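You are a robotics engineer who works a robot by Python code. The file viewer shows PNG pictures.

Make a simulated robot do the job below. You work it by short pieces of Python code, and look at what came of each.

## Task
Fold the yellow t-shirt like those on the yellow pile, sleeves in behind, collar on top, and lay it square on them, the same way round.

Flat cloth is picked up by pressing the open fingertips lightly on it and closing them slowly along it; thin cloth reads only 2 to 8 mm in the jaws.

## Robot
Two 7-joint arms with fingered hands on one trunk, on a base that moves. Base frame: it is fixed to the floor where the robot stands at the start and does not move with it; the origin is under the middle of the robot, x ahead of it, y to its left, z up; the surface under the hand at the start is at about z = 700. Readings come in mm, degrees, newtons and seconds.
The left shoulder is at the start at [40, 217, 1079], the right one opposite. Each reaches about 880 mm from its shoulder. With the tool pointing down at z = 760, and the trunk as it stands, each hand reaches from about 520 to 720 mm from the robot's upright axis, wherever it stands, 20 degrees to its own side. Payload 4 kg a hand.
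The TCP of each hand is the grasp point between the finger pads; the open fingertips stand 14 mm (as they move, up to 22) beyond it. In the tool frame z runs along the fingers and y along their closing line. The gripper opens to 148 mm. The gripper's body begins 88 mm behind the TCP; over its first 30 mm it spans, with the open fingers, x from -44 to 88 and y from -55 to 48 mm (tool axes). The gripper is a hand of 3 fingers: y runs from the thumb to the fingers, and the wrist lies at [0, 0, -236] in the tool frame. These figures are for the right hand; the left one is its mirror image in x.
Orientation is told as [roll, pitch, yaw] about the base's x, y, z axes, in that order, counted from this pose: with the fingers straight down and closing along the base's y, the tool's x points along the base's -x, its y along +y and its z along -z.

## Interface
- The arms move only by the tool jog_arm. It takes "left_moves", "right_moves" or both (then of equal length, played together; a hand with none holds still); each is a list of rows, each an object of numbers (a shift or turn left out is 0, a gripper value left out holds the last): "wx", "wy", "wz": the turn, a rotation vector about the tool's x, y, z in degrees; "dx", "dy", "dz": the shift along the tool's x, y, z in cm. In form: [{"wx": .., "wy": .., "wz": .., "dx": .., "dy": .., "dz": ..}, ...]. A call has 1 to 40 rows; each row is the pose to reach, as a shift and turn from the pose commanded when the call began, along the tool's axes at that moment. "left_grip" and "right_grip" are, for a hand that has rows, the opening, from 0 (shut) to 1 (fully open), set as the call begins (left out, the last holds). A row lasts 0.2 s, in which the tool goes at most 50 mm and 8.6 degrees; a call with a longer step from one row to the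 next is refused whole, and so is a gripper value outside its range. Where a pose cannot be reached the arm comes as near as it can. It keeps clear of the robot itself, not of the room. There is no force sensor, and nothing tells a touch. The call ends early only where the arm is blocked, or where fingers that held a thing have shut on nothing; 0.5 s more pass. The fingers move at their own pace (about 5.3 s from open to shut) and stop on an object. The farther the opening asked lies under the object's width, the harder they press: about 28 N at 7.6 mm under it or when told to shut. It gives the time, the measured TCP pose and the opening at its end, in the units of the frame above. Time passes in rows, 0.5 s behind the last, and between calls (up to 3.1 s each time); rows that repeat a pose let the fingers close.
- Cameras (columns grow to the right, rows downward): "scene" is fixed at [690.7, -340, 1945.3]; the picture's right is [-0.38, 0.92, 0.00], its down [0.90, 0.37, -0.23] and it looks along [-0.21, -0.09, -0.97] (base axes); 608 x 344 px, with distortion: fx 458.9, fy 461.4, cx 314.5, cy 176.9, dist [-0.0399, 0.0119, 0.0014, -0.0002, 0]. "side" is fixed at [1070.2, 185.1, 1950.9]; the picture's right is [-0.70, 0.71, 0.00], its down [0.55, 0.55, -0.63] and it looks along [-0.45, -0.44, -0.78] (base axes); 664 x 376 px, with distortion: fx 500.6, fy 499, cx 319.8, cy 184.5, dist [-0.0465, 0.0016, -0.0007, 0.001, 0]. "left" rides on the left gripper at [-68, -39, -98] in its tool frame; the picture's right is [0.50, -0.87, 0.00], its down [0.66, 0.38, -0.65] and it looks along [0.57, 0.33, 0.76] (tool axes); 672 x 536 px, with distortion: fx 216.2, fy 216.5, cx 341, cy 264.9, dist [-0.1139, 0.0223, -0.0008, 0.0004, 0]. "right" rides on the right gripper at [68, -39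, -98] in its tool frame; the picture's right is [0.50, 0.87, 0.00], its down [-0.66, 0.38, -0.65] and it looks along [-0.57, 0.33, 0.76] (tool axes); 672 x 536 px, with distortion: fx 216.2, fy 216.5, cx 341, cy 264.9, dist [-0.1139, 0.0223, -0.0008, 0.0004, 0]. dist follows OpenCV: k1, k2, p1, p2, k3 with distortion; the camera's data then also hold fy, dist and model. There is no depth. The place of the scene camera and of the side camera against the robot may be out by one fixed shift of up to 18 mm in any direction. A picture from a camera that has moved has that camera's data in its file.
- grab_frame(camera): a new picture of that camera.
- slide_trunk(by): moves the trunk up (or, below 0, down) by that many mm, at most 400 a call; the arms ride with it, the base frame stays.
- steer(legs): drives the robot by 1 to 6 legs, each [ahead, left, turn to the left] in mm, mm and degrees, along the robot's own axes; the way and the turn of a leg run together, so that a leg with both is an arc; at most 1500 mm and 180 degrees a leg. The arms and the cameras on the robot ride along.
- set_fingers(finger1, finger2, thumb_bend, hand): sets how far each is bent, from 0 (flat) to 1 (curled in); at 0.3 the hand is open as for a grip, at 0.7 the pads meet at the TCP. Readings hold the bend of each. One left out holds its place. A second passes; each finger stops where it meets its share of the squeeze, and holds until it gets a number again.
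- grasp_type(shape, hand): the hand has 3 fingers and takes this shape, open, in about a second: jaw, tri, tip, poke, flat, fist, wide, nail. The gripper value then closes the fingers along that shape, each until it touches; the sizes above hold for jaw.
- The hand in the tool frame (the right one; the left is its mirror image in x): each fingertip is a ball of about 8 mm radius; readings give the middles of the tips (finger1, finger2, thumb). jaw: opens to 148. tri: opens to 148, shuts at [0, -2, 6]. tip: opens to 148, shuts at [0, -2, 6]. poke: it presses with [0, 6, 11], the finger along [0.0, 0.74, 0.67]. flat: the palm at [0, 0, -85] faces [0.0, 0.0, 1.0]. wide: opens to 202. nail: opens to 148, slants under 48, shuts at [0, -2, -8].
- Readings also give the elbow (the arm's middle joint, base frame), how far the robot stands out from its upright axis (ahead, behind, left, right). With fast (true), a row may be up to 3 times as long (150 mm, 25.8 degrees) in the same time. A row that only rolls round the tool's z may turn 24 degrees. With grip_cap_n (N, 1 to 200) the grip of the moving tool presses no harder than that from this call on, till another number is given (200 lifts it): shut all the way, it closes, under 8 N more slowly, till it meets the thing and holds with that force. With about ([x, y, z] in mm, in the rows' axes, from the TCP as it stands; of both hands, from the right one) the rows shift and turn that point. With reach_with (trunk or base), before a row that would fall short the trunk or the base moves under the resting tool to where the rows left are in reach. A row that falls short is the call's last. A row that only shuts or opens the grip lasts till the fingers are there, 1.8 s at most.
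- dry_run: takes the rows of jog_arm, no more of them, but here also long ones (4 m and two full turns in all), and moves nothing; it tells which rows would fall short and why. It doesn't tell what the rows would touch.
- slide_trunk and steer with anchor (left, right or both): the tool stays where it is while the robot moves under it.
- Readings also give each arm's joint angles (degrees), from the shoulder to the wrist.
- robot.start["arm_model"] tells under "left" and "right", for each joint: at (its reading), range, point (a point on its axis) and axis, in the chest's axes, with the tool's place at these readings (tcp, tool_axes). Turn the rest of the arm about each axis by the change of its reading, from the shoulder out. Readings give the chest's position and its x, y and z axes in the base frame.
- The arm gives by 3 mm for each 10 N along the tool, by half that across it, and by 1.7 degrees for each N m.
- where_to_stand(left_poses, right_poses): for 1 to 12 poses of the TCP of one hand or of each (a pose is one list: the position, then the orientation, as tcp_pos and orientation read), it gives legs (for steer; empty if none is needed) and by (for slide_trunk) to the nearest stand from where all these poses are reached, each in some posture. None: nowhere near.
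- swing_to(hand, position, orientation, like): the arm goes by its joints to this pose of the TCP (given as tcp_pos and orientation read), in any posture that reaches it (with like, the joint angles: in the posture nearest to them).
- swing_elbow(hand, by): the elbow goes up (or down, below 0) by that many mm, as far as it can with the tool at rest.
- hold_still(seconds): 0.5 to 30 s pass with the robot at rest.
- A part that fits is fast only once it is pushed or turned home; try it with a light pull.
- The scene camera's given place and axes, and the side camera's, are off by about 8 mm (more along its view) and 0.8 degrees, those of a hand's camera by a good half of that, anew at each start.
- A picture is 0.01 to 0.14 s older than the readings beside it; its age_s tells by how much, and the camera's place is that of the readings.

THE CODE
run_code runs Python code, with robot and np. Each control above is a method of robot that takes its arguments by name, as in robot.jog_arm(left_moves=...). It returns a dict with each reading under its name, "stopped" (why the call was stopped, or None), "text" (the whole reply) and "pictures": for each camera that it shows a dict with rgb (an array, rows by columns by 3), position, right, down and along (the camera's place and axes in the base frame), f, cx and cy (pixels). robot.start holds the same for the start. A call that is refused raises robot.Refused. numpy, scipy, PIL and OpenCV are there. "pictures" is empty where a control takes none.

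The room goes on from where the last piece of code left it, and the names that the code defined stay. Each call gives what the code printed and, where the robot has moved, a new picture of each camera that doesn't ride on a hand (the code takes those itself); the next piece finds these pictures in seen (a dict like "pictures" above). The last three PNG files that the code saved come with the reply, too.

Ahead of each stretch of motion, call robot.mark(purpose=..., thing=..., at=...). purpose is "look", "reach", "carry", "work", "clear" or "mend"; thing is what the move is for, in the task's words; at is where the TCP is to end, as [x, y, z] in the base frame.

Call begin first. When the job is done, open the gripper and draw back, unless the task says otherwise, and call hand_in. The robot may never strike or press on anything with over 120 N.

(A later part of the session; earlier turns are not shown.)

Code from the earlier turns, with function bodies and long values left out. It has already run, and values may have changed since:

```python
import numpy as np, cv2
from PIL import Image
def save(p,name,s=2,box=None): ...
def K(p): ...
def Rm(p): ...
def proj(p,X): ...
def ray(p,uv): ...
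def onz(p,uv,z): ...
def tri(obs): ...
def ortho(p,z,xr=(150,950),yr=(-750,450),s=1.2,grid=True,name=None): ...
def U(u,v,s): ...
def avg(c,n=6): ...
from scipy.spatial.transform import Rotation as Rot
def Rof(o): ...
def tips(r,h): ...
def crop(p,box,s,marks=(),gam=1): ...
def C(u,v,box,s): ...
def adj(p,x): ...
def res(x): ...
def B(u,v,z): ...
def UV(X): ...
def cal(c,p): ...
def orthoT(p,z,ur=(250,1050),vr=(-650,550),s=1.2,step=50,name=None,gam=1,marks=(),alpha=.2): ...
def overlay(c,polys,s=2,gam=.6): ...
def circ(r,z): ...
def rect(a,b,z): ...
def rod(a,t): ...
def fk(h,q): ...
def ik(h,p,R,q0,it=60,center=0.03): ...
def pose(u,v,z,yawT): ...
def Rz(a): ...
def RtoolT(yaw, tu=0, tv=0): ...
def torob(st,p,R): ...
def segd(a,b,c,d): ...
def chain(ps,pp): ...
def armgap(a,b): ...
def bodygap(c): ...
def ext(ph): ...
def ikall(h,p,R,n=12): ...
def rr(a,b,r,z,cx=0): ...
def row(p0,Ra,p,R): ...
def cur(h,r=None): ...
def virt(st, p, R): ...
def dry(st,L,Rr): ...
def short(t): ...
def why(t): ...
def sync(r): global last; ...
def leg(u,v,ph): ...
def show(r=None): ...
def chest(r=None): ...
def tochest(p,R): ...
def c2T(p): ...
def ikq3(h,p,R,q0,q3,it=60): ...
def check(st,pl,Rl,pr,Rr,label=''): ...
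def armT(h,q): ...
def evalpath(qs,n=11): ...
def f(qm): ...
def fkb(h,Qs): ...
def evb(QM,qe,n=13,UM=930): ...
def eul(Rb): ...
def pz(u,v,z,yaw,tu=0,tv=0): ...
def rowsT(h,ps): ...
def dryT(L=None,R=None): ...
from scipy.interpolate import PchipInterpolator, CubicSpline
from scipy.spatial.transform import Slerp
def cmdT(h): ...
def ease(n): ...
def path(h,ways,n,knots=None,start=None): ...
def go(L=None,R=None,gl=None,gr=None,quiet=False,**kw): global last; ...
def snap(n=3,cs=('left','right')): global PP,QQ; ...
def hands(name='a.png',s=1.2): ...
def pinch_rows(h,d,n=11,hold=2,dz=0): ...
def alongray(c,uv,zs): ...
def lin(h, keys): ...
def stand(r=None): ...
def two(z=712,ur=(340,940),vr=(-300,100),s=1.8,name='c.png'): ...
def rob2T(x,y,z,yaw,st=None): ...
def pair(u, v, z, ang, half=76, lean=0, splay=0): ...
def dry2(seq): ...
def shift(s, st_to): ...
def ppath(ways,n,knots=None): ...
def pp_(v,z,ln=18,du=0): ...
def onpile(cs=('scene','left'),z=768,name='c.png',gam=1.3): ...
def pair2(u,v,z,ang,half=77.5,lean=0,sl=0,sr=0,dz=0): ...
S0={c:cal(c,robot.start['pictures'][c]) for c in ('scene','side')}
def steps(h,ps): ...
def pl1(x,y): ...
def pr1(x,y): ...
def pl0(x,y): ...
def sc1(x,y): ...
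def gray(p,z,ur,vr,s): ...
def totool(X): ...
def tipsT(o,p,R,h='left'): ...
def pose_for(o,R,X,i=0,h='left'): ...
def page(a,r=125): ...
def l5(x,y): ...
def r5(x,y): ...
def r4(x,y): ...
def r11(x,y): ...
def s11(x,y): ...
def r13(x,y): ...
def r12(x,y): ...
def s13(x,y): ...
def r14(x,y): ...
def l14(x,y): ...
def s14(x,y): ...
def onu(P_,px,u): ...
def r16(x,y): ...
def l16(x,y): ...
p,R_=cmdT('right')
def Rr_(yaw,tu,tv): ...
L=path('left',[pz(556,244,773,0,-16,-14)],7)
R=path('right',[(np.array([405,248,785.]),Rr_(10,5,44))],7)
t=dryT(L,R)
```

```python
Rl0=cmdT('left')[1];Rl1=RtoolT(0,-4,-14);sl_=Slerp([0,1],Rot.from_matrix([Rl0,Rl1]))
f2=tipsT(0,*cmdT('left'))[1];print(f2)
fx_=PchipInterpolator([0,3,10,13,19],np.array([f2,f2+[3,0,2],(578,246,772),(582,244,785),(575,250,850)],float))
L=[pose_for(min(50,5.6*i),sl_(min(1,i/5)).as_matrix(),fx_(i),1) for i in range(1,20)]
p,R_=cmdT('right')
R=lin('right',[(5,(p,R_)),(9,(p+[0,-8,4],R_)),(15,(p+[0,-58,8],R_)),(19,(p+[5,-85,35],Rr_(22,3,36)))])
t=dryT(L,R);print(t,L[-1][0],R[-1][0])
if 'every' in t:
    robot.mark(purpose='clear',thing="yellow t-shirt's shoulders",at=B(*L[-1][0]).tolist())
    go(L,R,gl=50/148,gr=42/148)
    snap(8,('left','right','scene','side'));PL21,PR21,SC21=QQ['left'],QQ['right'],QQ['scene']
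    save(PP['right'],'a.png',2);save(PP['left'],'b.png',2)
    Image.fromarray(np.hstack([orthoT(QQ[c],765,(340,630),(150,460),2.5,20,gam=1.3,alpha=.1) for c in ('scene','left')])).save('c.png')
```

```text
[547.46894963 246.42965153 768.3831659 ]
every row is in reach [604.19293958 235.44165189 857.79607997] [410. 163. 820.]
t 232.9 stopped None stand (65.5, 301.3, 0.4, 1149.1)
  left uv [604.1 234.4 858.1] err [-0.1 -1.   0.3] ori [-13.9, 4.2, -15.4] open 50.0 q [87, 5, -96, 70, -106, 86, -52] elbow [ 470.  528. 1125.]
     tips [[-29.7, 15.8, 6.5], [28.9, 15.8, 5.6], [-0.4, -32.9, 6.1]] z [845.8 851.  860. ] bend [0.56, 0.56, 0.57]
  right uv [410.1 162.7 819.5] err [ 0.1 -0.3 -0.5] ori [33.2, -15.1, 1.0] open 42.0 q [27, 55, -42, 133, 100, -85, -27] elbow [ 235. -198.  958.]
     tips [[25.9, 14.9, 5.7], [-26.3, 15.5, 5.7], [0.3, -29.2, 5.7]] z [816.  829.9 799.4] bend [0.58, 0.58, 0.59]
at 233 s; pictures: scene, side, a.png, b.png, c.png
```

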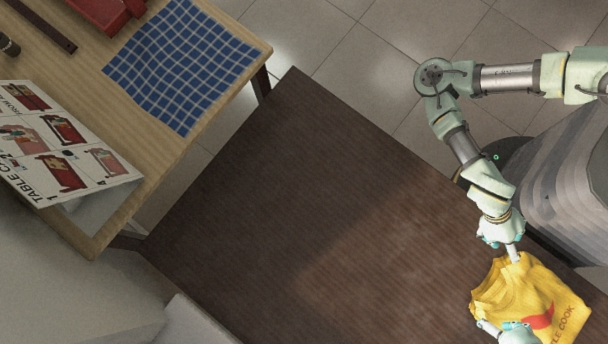

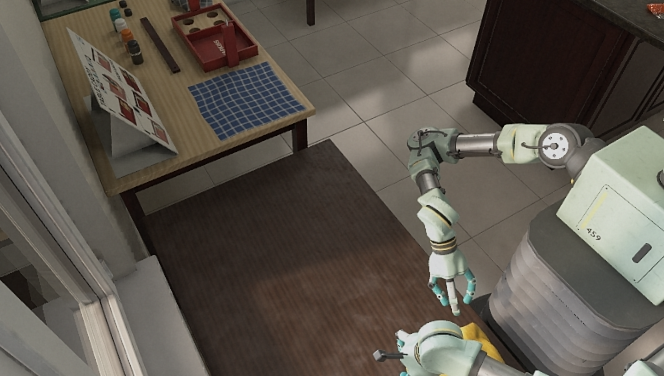

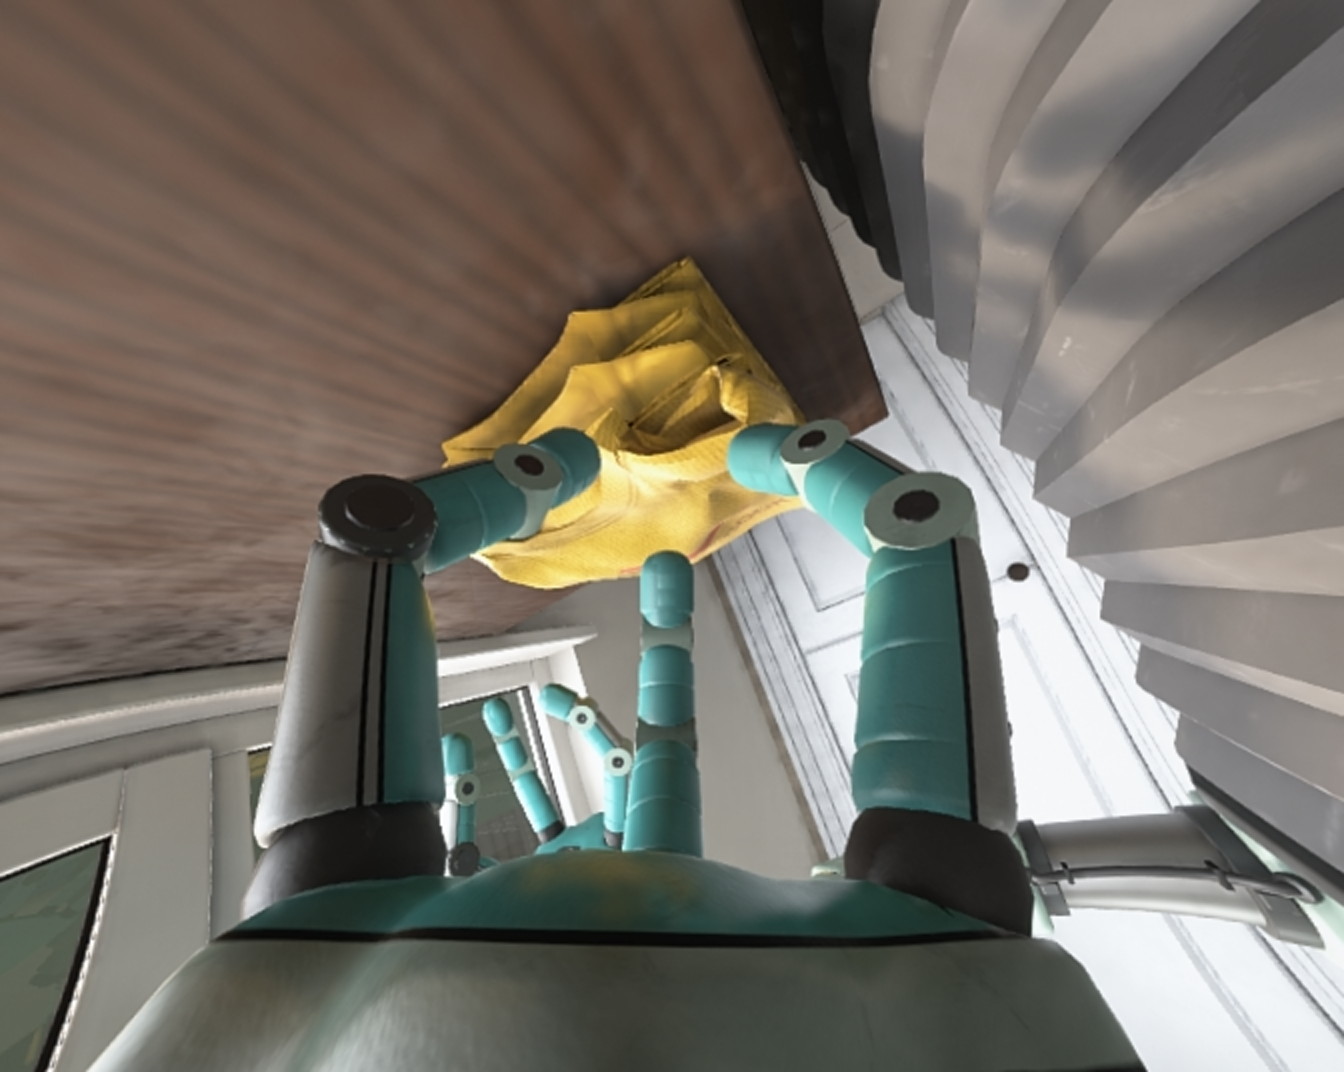

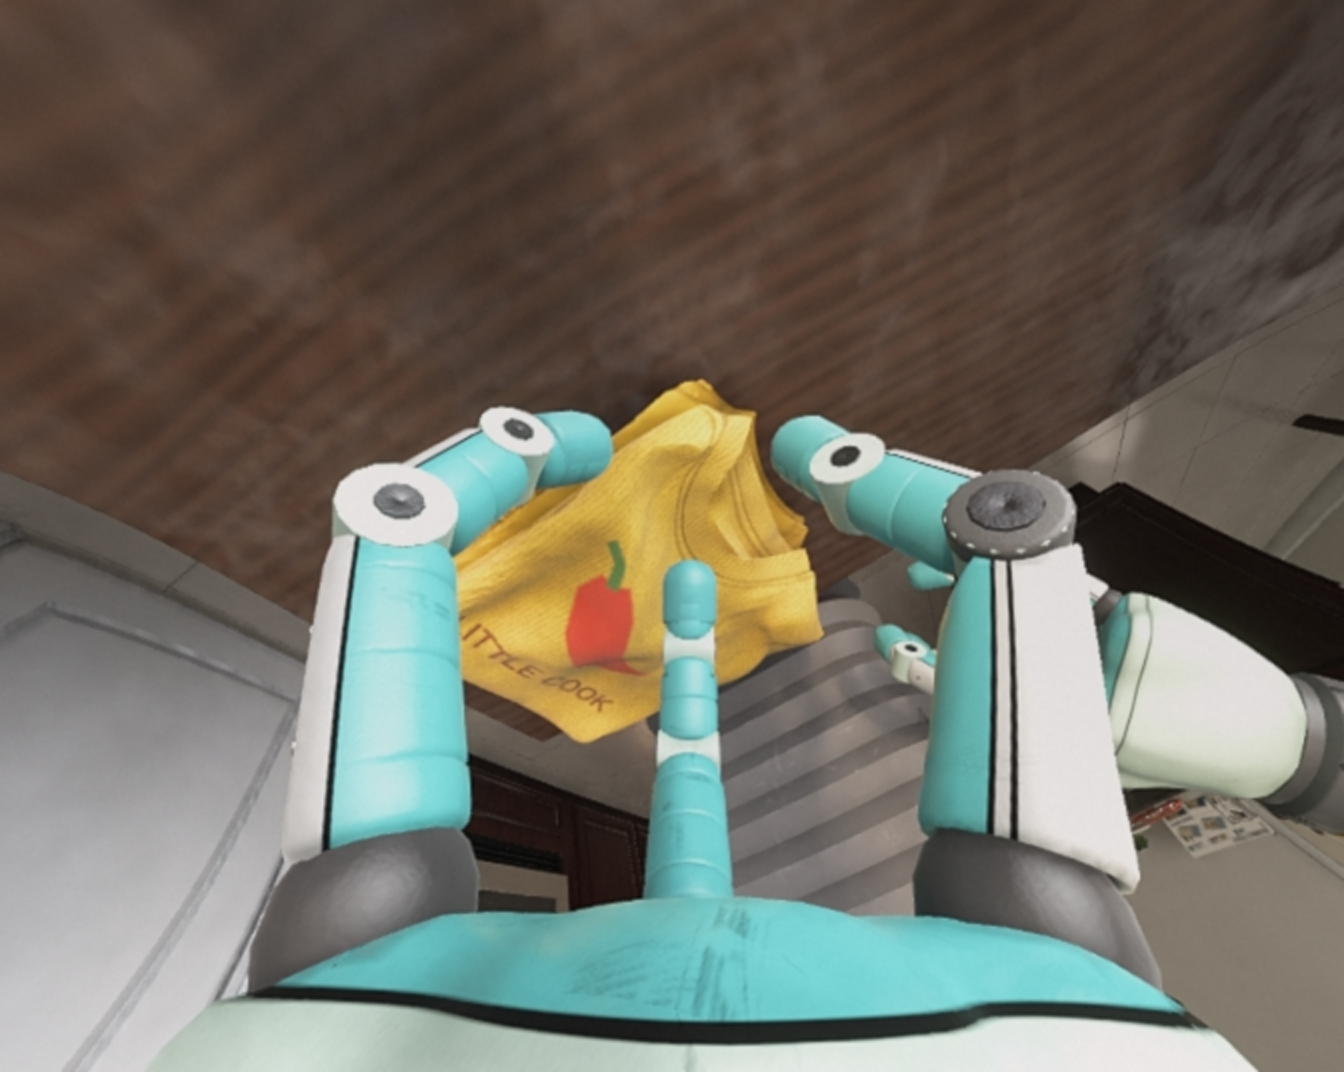

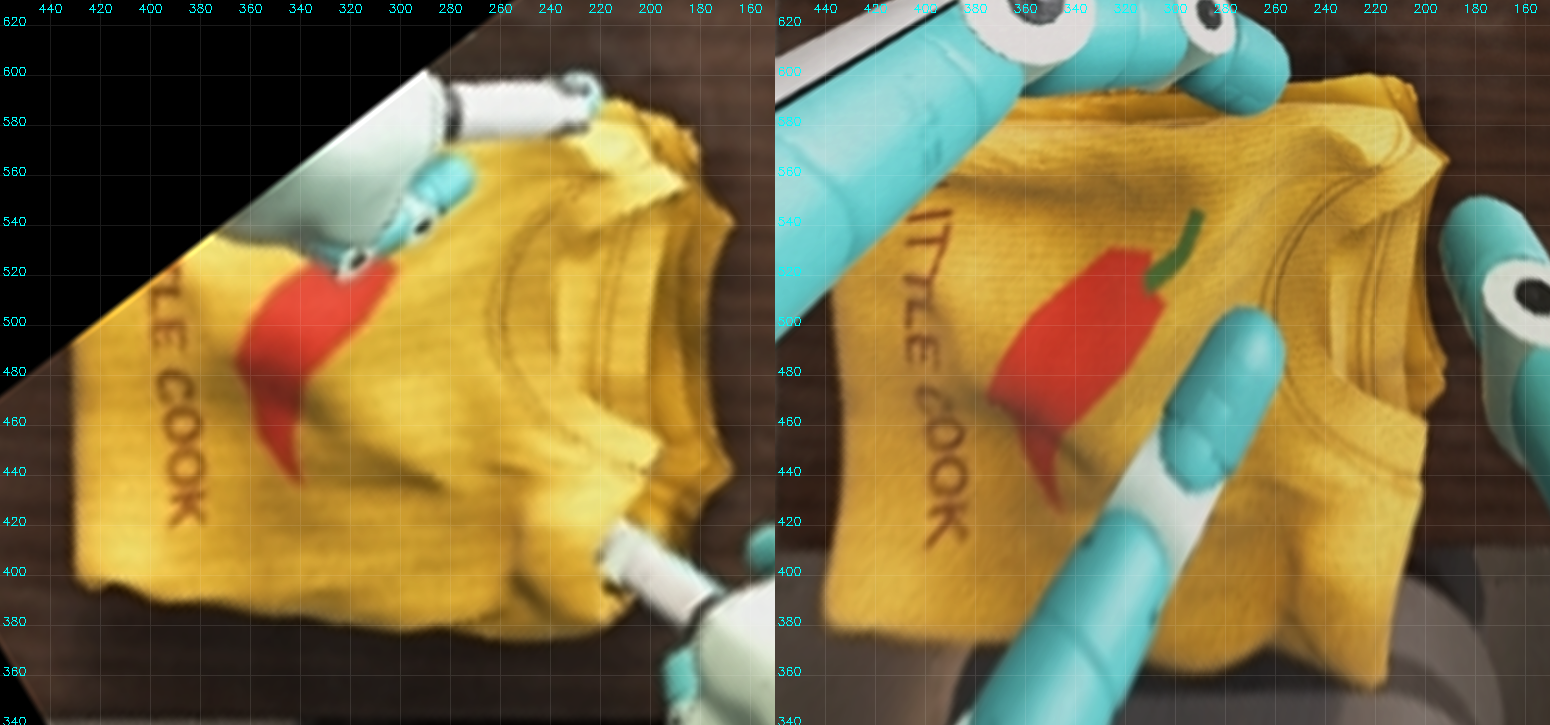

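```python
snap(14,('left','right','scene'));PL21,PR21,SC21=QQ['left'],QQ['right'],QQ['scene']
Image.fromarray(crop(PR21,(210,120,420,305),6,gam=1.1)[::-1,::-1]).save('a.png')
Image.fromarray(crop(PL21,(220,180,420,380),6,gam=1.4)).save('b.png')
Image.fromarray(crop(SC21,(460,240,600,344),9,gam=1.3)).save('c.png')
print(UV(PR21['position']),UV(PL21['position']))
```

```text
[353.54980893  62.32844504 861.58630172] [678.37359641 219.96279271 954.77957923]
at 233 s; pictures: a.png, b.png, c.png
```

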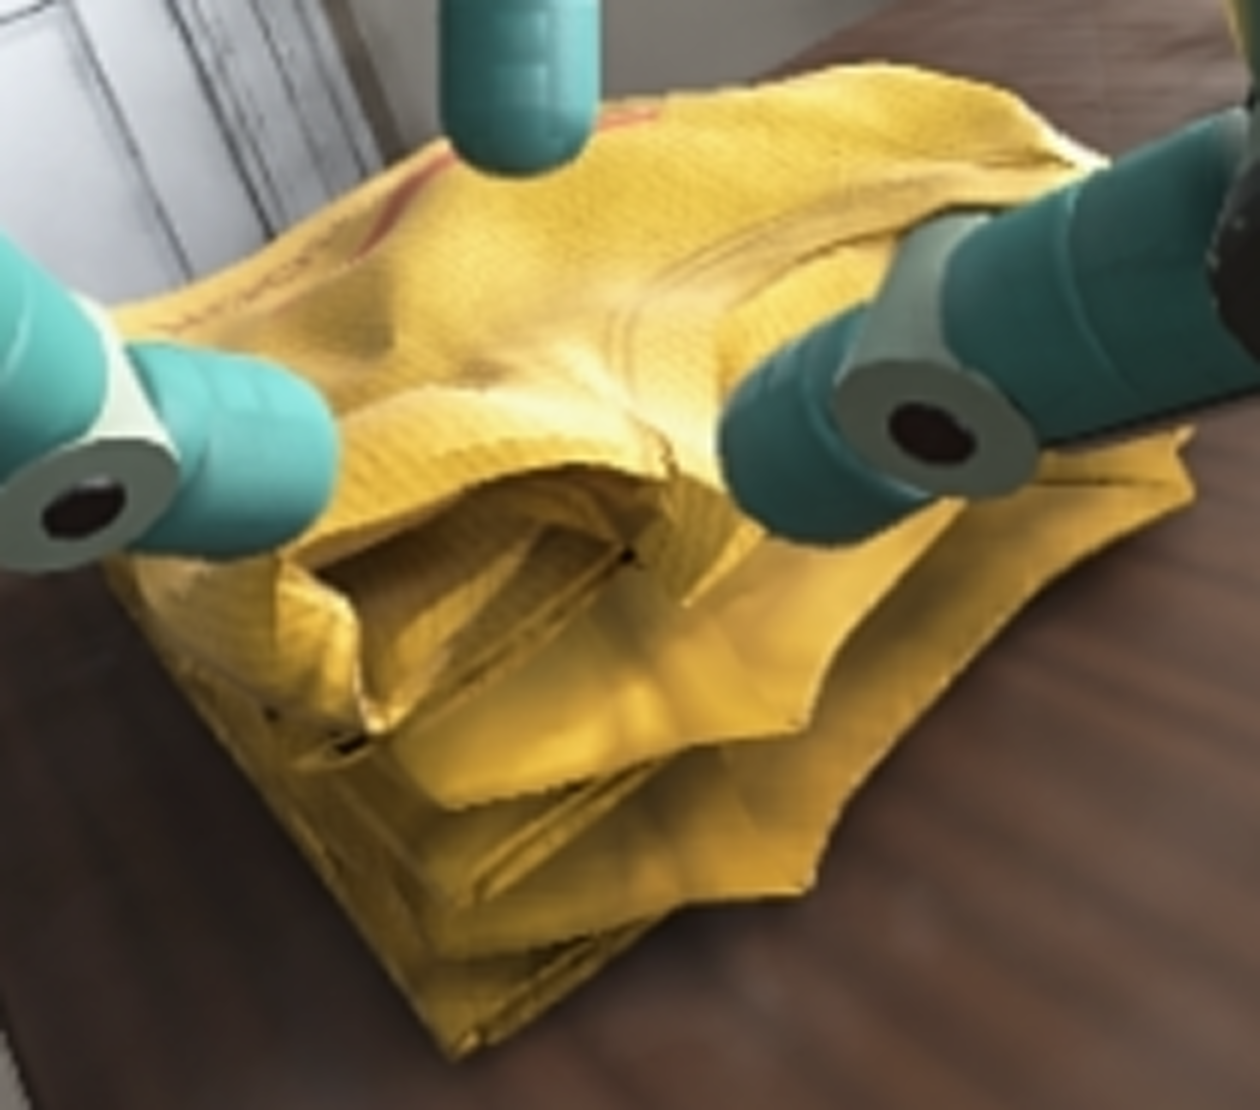

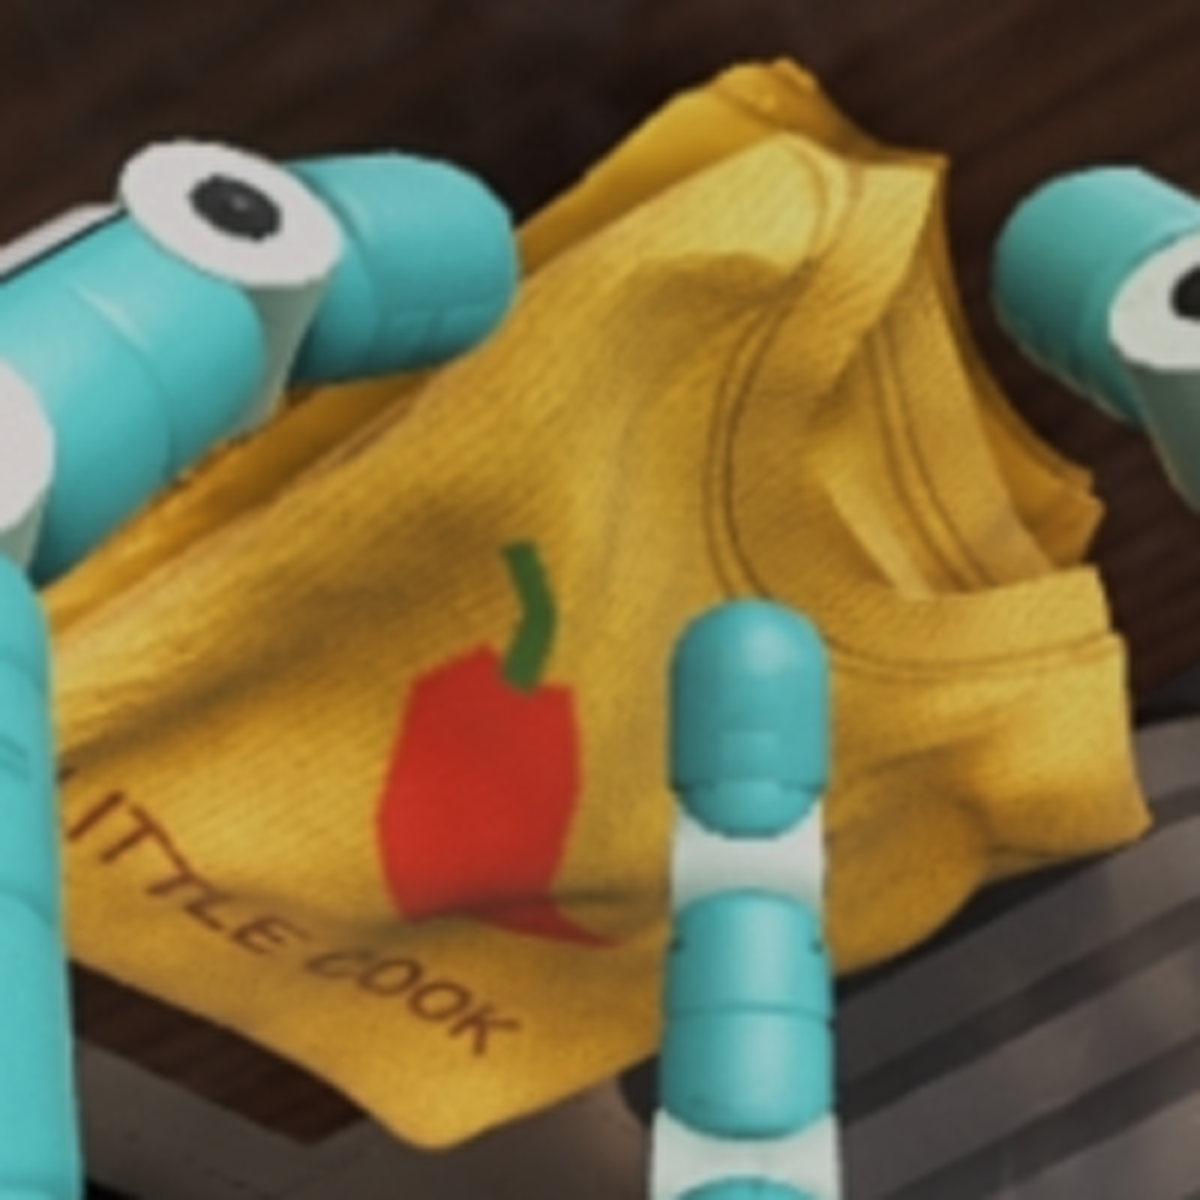

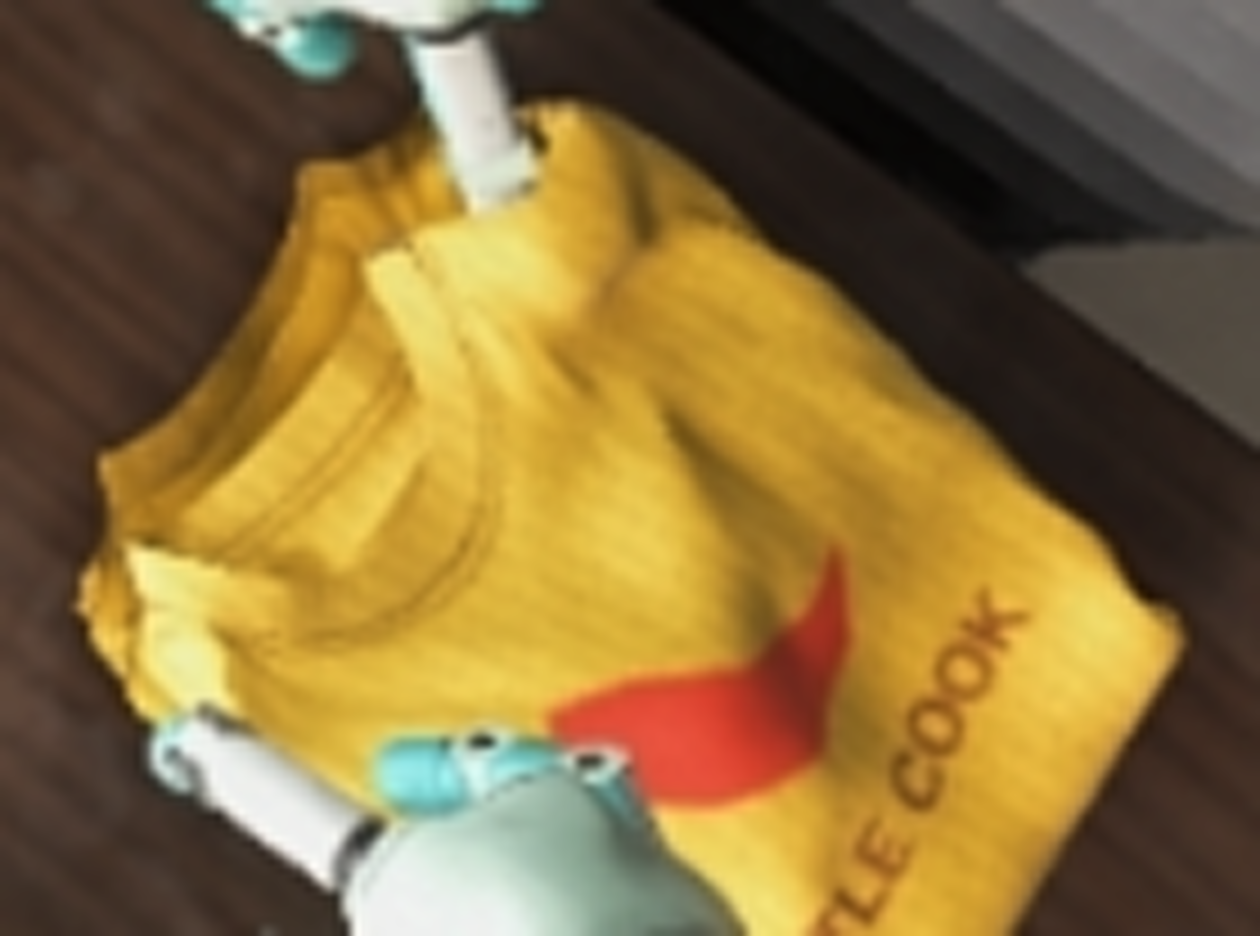

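```python
def r21(x,y): return (PR21,(210+(1259-x+.5)/6-.5,120+(1109-y+.5)/6-.5))
def l21(x,y): return (PL21,(220+(x+.5)/6-.5,180+(y+.5)/6-.5))
def s21(x,y): return (SC21,(460+(x+.5)/9-.5,240+(y+.5)/9-.5))
F={'near collar tip':[r21(688,603),l21(1092,567),s21(366,262)],
'far collar tip':[l21(943,162),s21(127,542)],
'chili corner':[r21(662,115),l21(570,686),s21(550,720)],
'chili tip':[r21(348,265),l21(622,942),s21(838,538)],
'chili kink':[l21(552,905),s21(755,668)],
'chili belly':[l21(378,815),s21(775,792)],
'near corner':[r21(285,552),l21(1148,825),s21(560,110)],
'K':[l21(505,1038),s21(1010,603)],
'fold near corner':[l21(430,1146),s21(1183,630)],
'neck pt':[r21(665,480),l21(1115,635),s21(412,240)],
'stitch':[l21(712,480),s21(400,622)]}
for k,o in F.items():
    X,e=tri(o);print(k,UV(X).round(),e)
print('ridge',[onu(*r21(880,65),u).round() for u in (520,540,560)],[onu(*r21(450,385),u).round() for u in (405,415,425)])
```

```text
near collar tip [443. 200. 747.] [4.1, 3.1, 4.8]
far collar tip [553. 189. 746.] [1.6, 1.6]
chili corner [529. 293. 787.] [2.1, 0.8, 1.4]
chili tip [450. 329. 783.] [10.4, 3.1, 10.1]
chili kink [484. 329. 792.] [0.4, 0.4]
chili belly [500. 362. 760.] [1.6, 1.6]
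near corner [390. 214. 783.] [0.9, 3.3, 3.4]
K [422. 384. 772.] [0.3, 0.3]
fold near corner [401. 424. 777.] [1.4, 1.4]
neck pt [441. 202. 768.] [1.1, 0.7, 0.5]
stitch [525. 258. 754.] [1.7, 1.7]
ridge [array([520., 216., 800.]), array([540., 234., 792.]), array([560., 253., 785.])] [array([405., 177., 809.]), array([415., 200., 798.]), array([425., 222., 788.])]
at 233 s; pictures: none, as the robot has not moved
```

```python
Ra=Rr_(15,4,14)
L=lin('left',[(7,pz(520,298,835,0,0,-2)),(10,pz(506,305,795,0,0,0)),(13,pz(505,305,774,0,0,0)),(15,pz(505,305,774,0,0,0)),(19,pz(510,303,820,0,0,-3)),(25,pz(560,300,890,0,-4,-10))])
R=lin('right',[(7,(np.array([402,226,826.]),Ra)),(10,(np.array([404,236,797.]),Ra)),(13,(np.array([413,238,777.]),Ra)),(15,(np.array([413,238,777.]),Ra)),(19,(np.array([413,228,820.]),Ra)),(25,(np.array([425,150,860.]),Rr_(40,4,25)))])
print(tipsT(30,*R[12],'right').round().tolist(),tipsT(50,*L[12]).round().tolist())
t=dryT(L,R);print(t,steps('left',L),steps('right',R))
if 'every' in t:
    robot.mark(purpose='work',thing="folded yellow t-shirt: pat it flat",at=B(505,305,774).tolist())
    go(L[:15],R[:15],gr=30/148)
    robot.mark(purpose='clear',thing="folded yellow t-shirt",at=B(560,300,890).tolist())
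    go(L[15:],R[15:],gr=60/148)
    snap(12,('left','right','scene','side'));PL22,PR22,SC22=QQ['left'],QQ['right'],QQ['scene']
    Image.fromarray(crop(PR22,(210,120,430,305),6,gam=1.1)[::-1,::-1]).save('a.png')
    Image.fromarray(crop(PL22,(200,110,450,380),5,gam=1.3)).save('b.png')
    Image.fromarray(crop(SC22,(460,240,600,344),9,gam=1.3)).save('c.png')
```

```text
[[391.0, 246.0, 771.0], [430.0, 255.0, 776.0], [419.0, 218.0, 766.0]] [[534.0, 322.0, 768.0], [476.0, 322.0, 768.0], [505.0, 272.0, 768.0]]
every row is in reach (np.float64(21.0), np.float64(1.8)) (np.float64(19.5), np.float64(4.4))
t 235.9 stopped None stand (65.7, 302.1, 0.4, 1149.9)
  left uv [505.5 304.3 774.1] err [ 0.5 -0.7  0.1] ori [0.2, 0.1, -15.5] open 50.0 q [84, 11, -109, 98, -123, 85, -26] elbow [ 465.  565. 1105.]
     tips [[-29.7, 15.8, 6.5], [28.9, 15.8, 5.6], [-0.4, -32.9, 6.1]] z [767.6 768.6 767.9] bend [0.56, 0.56, 0.57]
  right uv [413.1 238.  776.5] err [ 0.1 -0.  -0.5] ori [12.7, -7.3, -1.6] open 30.0 q [47, 33, -69, 131, 93, -114, 19] elbow [350. -86. 937.]
     tips [[19.9, 10.6, 6.1], [-20.1, 12.2, 5.7], [0.0, -22.6, 6.6]] z [770.4 776.2 765.2] bend [0.62, 0.62, 0.62]
t 238.7 stopped None stand (65.6, 301.4, 0.4, 1149.3)
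  left uv [560.4 298.4 890.3] err [ 0.4 -1.6  0.3] ori [-10.2, 4.0, -15.4] open 50.0 q [92, 16, -97, 90, -108, 89, -44] elbow [ 462.  596. 1157.]
     tips [[-29.7, 15.8, 6.5], [28.9, 15.8, 5.6], [-0.4, -32.9, 6.1]] z [879.1 884.  890.1] bend [0.56, 0.56, 0.57]
  right uv [425.1 149.8 859.8] err [ 0.1 -0.2 -0.2] ori [17.4, -18.9, 21.0] open 59.4 q [42, 52, -47, 136, 108, -103, -26] elbow [ 288. -187.  986.]
     tips [[33.5, 19.2, 6.2], [-33.3, 19.0, 5.9], [-0.2, -38.5, 6.3]] z [848.8 870.6 843.3] bend [0.54, 0.54, 0.54]
at 239 s; pictures: scene, side, a.png, b.png, c.png
```

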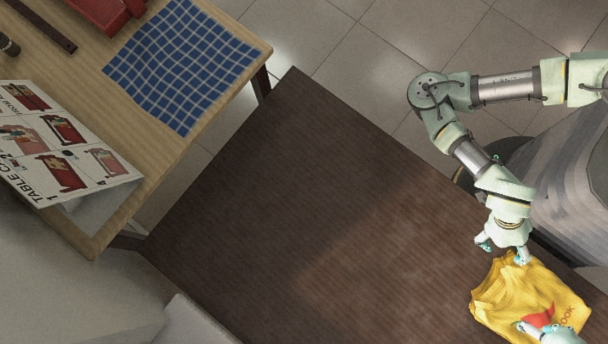

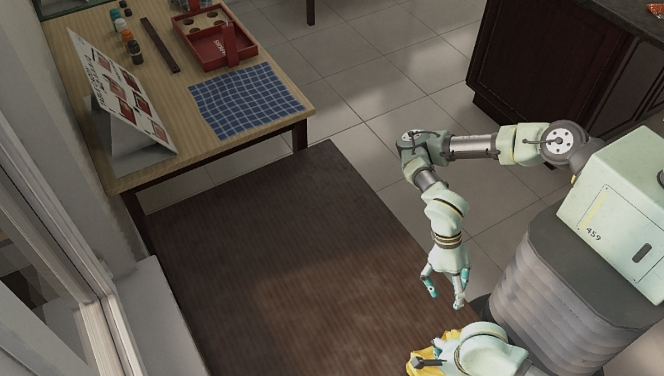

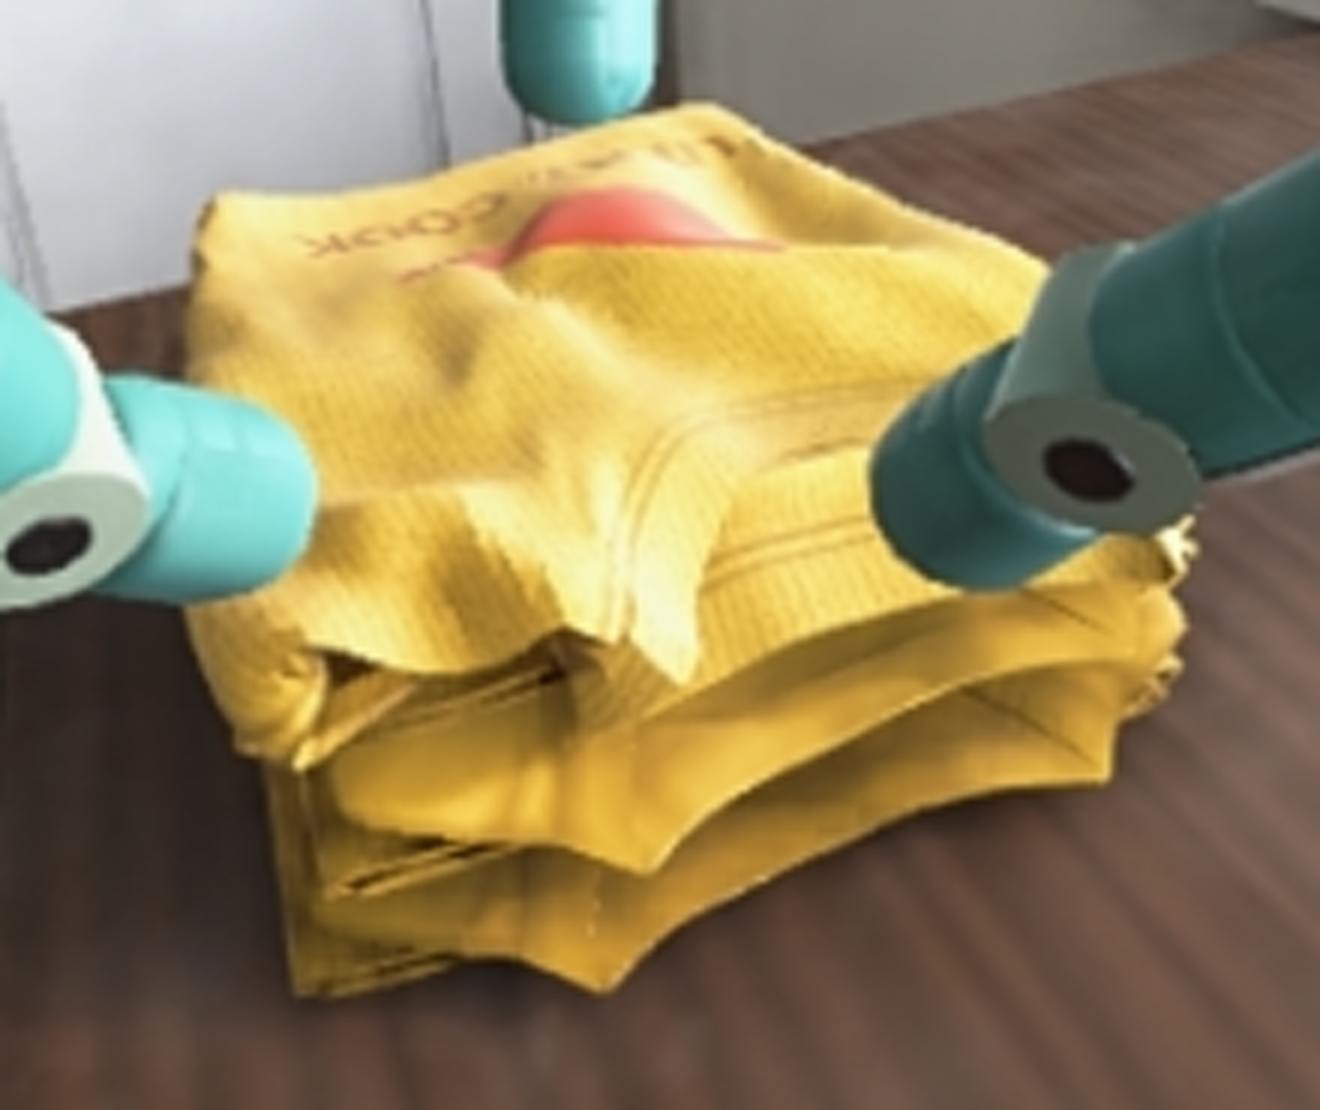

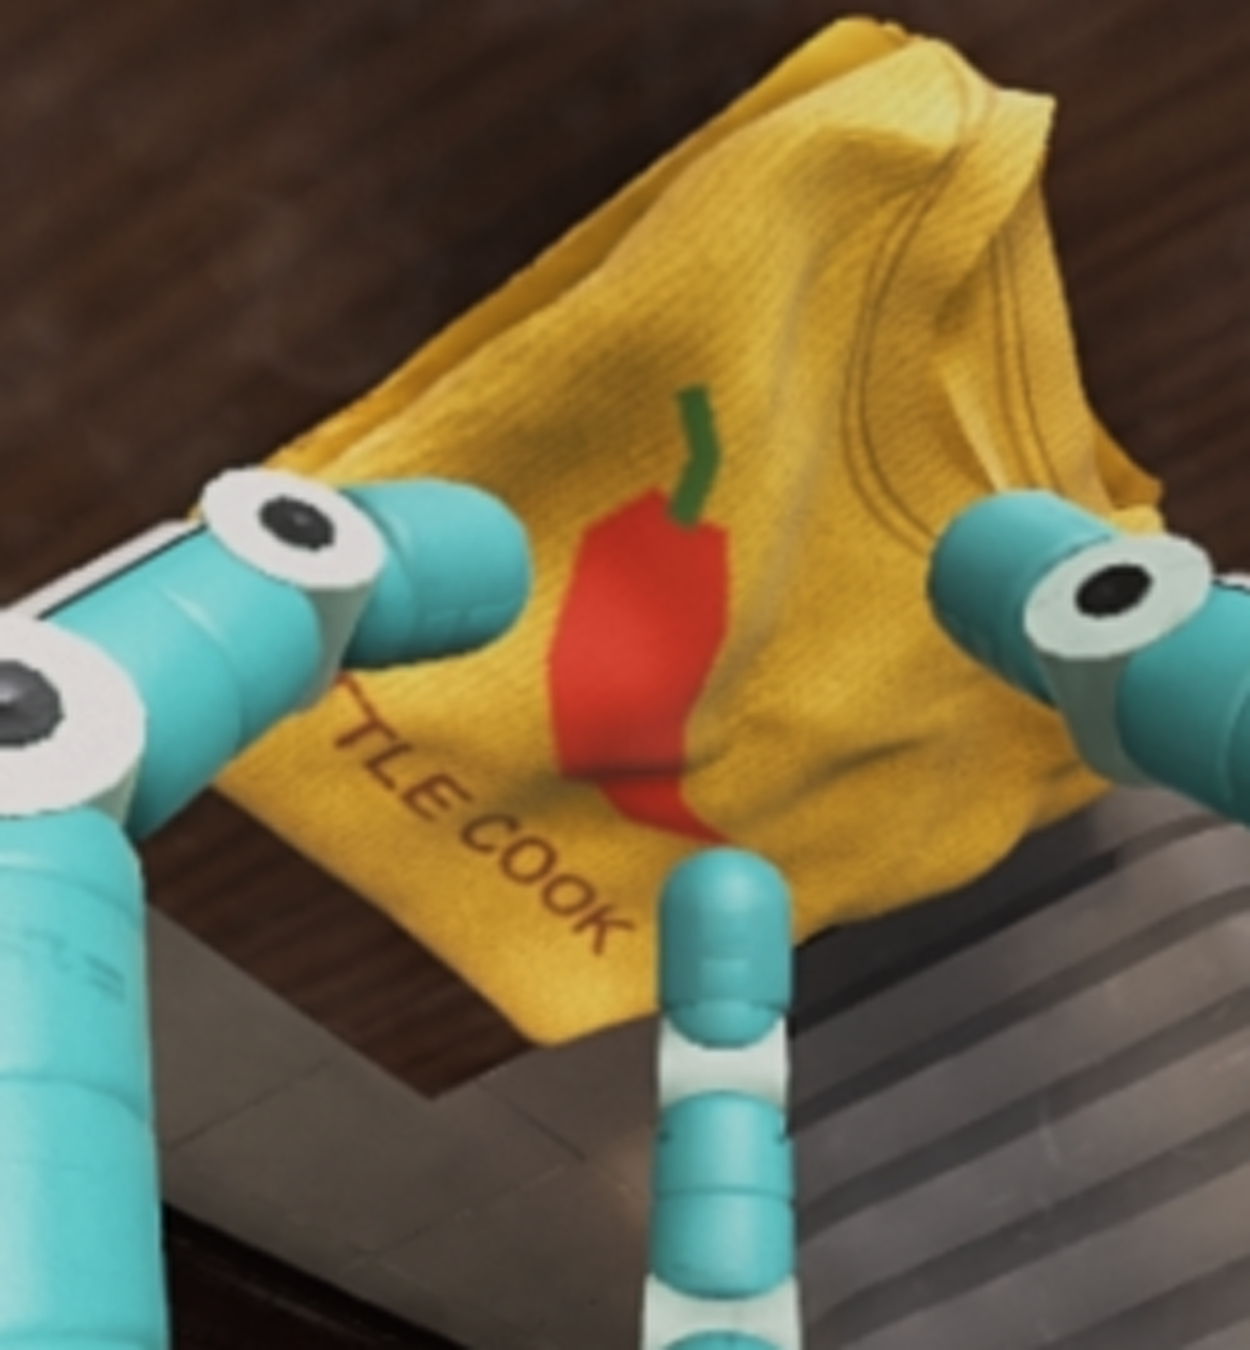

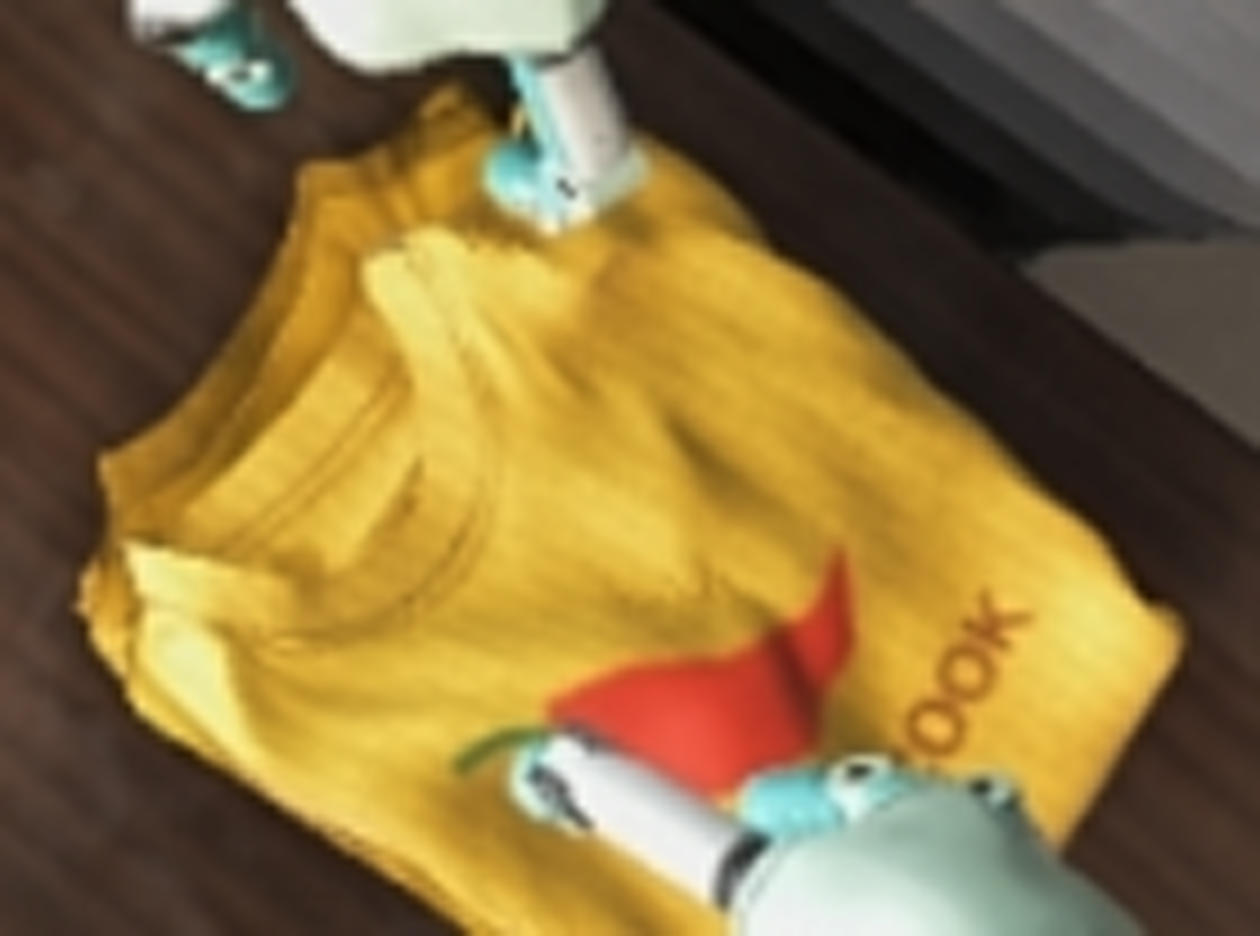

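```python
def r22(x,y): return (PR22,(210+(1319-x+.5)/6-.5,120+(1109-y+.5)/6-.5))
def l22(x,y): return (PL22,(200+(x+.5)/5-.5,110+(y+.5)/5-.5))
def s22(x,y): return (SC22,(460+(x+.5)/9-.5,240+(y+.5)/9-.5))
F={'near collar tip':[r22(683,680),s22(366,262)],
'far collar tip':[l22(1053,98),s22(125,542)],
'far corner':[l22(930,42),s22(140,690)],
'stem tip':[l22(692,387),s22(458,768)],
'chili corner':[l22(726,532),s22(548,713)],
'chili tip':[r22(400,280),l22(728,842),s22(843,543)],
'chili top':[r22(610,188),l22(600,690)],
'K':[r22(310,245),l22(618,938),s22(1012,605)],
'fold near corner':[r22(215,195),l22(548,1042),s22(1183,630)],
'pile top tip':[r22(652,872),s22(303,170)],
'pile low corner':[r22(300,993),s22(452,92)]}
for k,o in F.items():
    X,e=tri(o);print(k,UV(X).round(),e)
ims=[]
for c in ('scene','left'):
    im=orthoT(QQ[c],762,(340,630),(150,460),2.5,20,gam=1.3,alpha=.1)
    pl_=np.array([(387,208),(438,172),(537,173),(585,218),(576,430),(386,426),(387,208)])
    cv2.polylines(im,[np.c_[(460-pl_[:,1])*2.5,(630-pl_[:,0])*2.5].round().astype(np.int32)],False,(255,0,255),1);ims.append(im)
Image.fromarray(np.hstack(ims)).save('c.png')
print('ridge',[UV(onz(*r22(700,243),z)).round() for z in (775,780,785,790,795)],[UV(onz(*r22(610,188),z)).round() for z in (775,780,785,790,795)])
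```

```text
near collar tip [452. 196. 761.] [1.0, 1.0]
far collar tip [554. 190. 745.] [1.2, 1.2]
far corner [582. 213. 757.] [1.9, 1.9]
stem tip [552. 286. 774.] [1.0, 1.0]
chili corner [526. 294. 784.] [0.0, 0.0]
chili tip [440. 337. 775.] [2.4, 1.3, 2.8]
chili top [504. 339. 783.] [3.3, 3.3]
K [424. 384. 771.] [3.3, 0.8, 2.7]
fold near corner [403. 423. 776.] [3.1, 1.3, 3.2]
pile top tip [437. 173. 746.] [0.5, 0.5]
pile low corner [380. 206. 704.] [0.1, 0.1]
ridge [array([517., 318., 775.]), array([512., 308., 780.]), array([507., 299., 785.]), array([503., 289., 790.]), array([498., 279., 795.])] [array([511., 364., 775.]), array([507., 353., 780.]), array([502., 341., 785.]), array([498., 330., 790.]), array([493., 319., 795.])]
at 239 s; pictures: c.png
```

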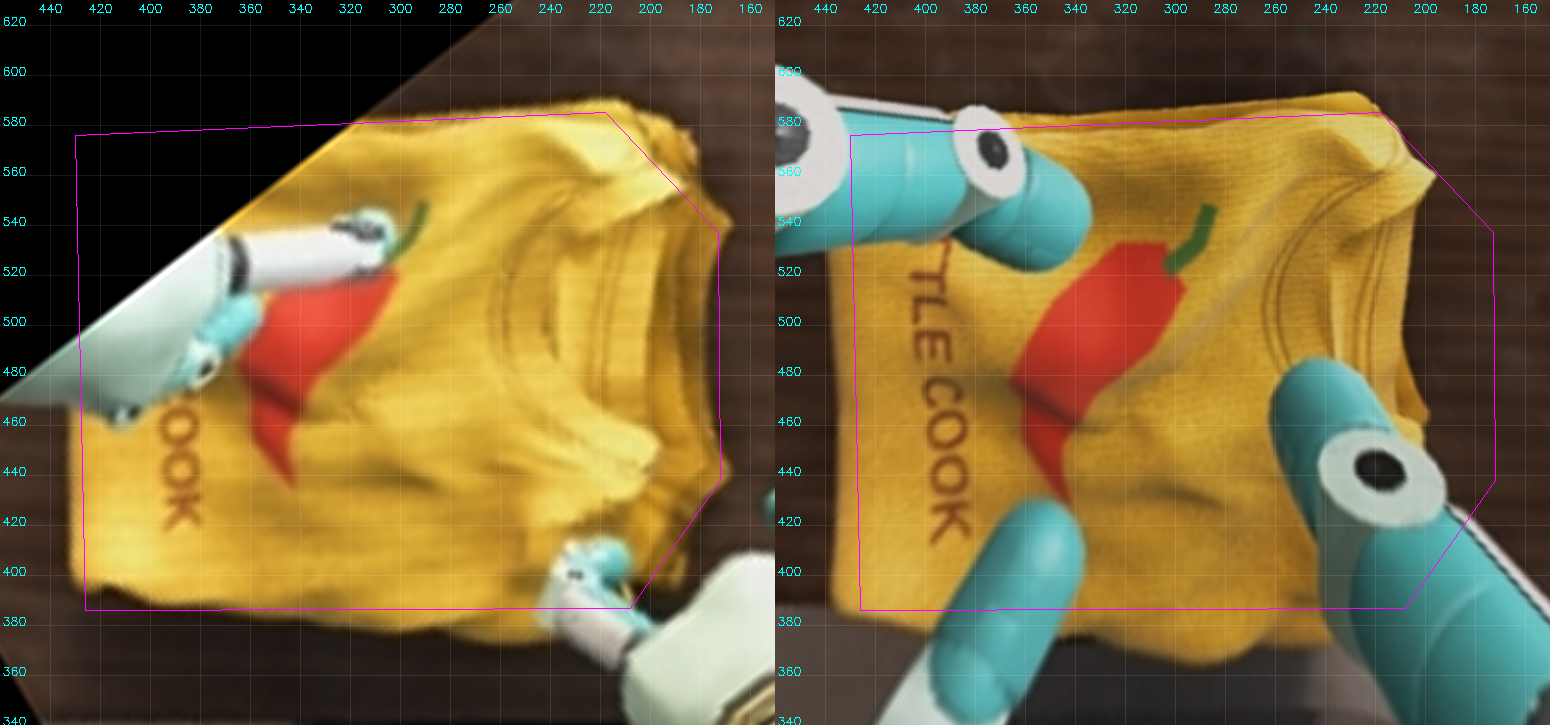

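```python
L=path('left',[pz(520,470,945,-10,0,-8)],15)
R=path('right',[(np.array([410,45,915.]),Rr_(45,4,18))],15)
t=dryT(L,R);print(t)
if 'every' in t:
    robot.mark(purpose='clear',thing="folded yellow t-shirt on the pile",at=B(520,470,945).tolist())
    go(L,R,gl=.9,gr=.9)
    snap(12,('left','right','scene','side'))
    Image.fromarray(np.hstack([orthoT(QQ[c],762,(340,630),(150,460),2.5,0,gam=1.3) for c in ('scene','side')])).save('a.png')
    hands('b.png',1.3)
    Image.fromarray(np.hstack([S0['scene']['rgb'],QQ['scene']['rgb']])).save('c.png')
```

```text
every row is in reach
t 242.2 stopped None stand (65.1, 302.0, 0.4, 1149.3)
  left uv [520.4 469.  945.1] err [ 0.4 -1.   0.1] ori [-7.7, -1.2, -25.4] open 132.1 q [102, 43, -100, 112, -108, 92, -60] elbow [ 385.  747. 1204.]
     tips [[-64.0, 37.1, 6.9], [63.9, 38.0, 5.6], [0.2, -74.9, 6.0]] z [934.6 933.1 949.2] bend [0.34, 0.34, 0.35]
  right uv [410.   45.  914.9] err [-0.  -0.  -0.1] ori [10.5, -15.7, 27.3] open 130.0 q [48, 70, -42, 137, 124, -105, -40] elbow [ 232. -249. 1071.]
     tips [[64.4, 37.4, 6.2], [-64.4, 36.9, 5.4], [0.1, -75.6, 6.2]] z [898.2 933.7 895.7] bend [0.34, 0.34, 0.36]
at 242 s; pictures: scene, side, a.png, b.png, c.png
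```

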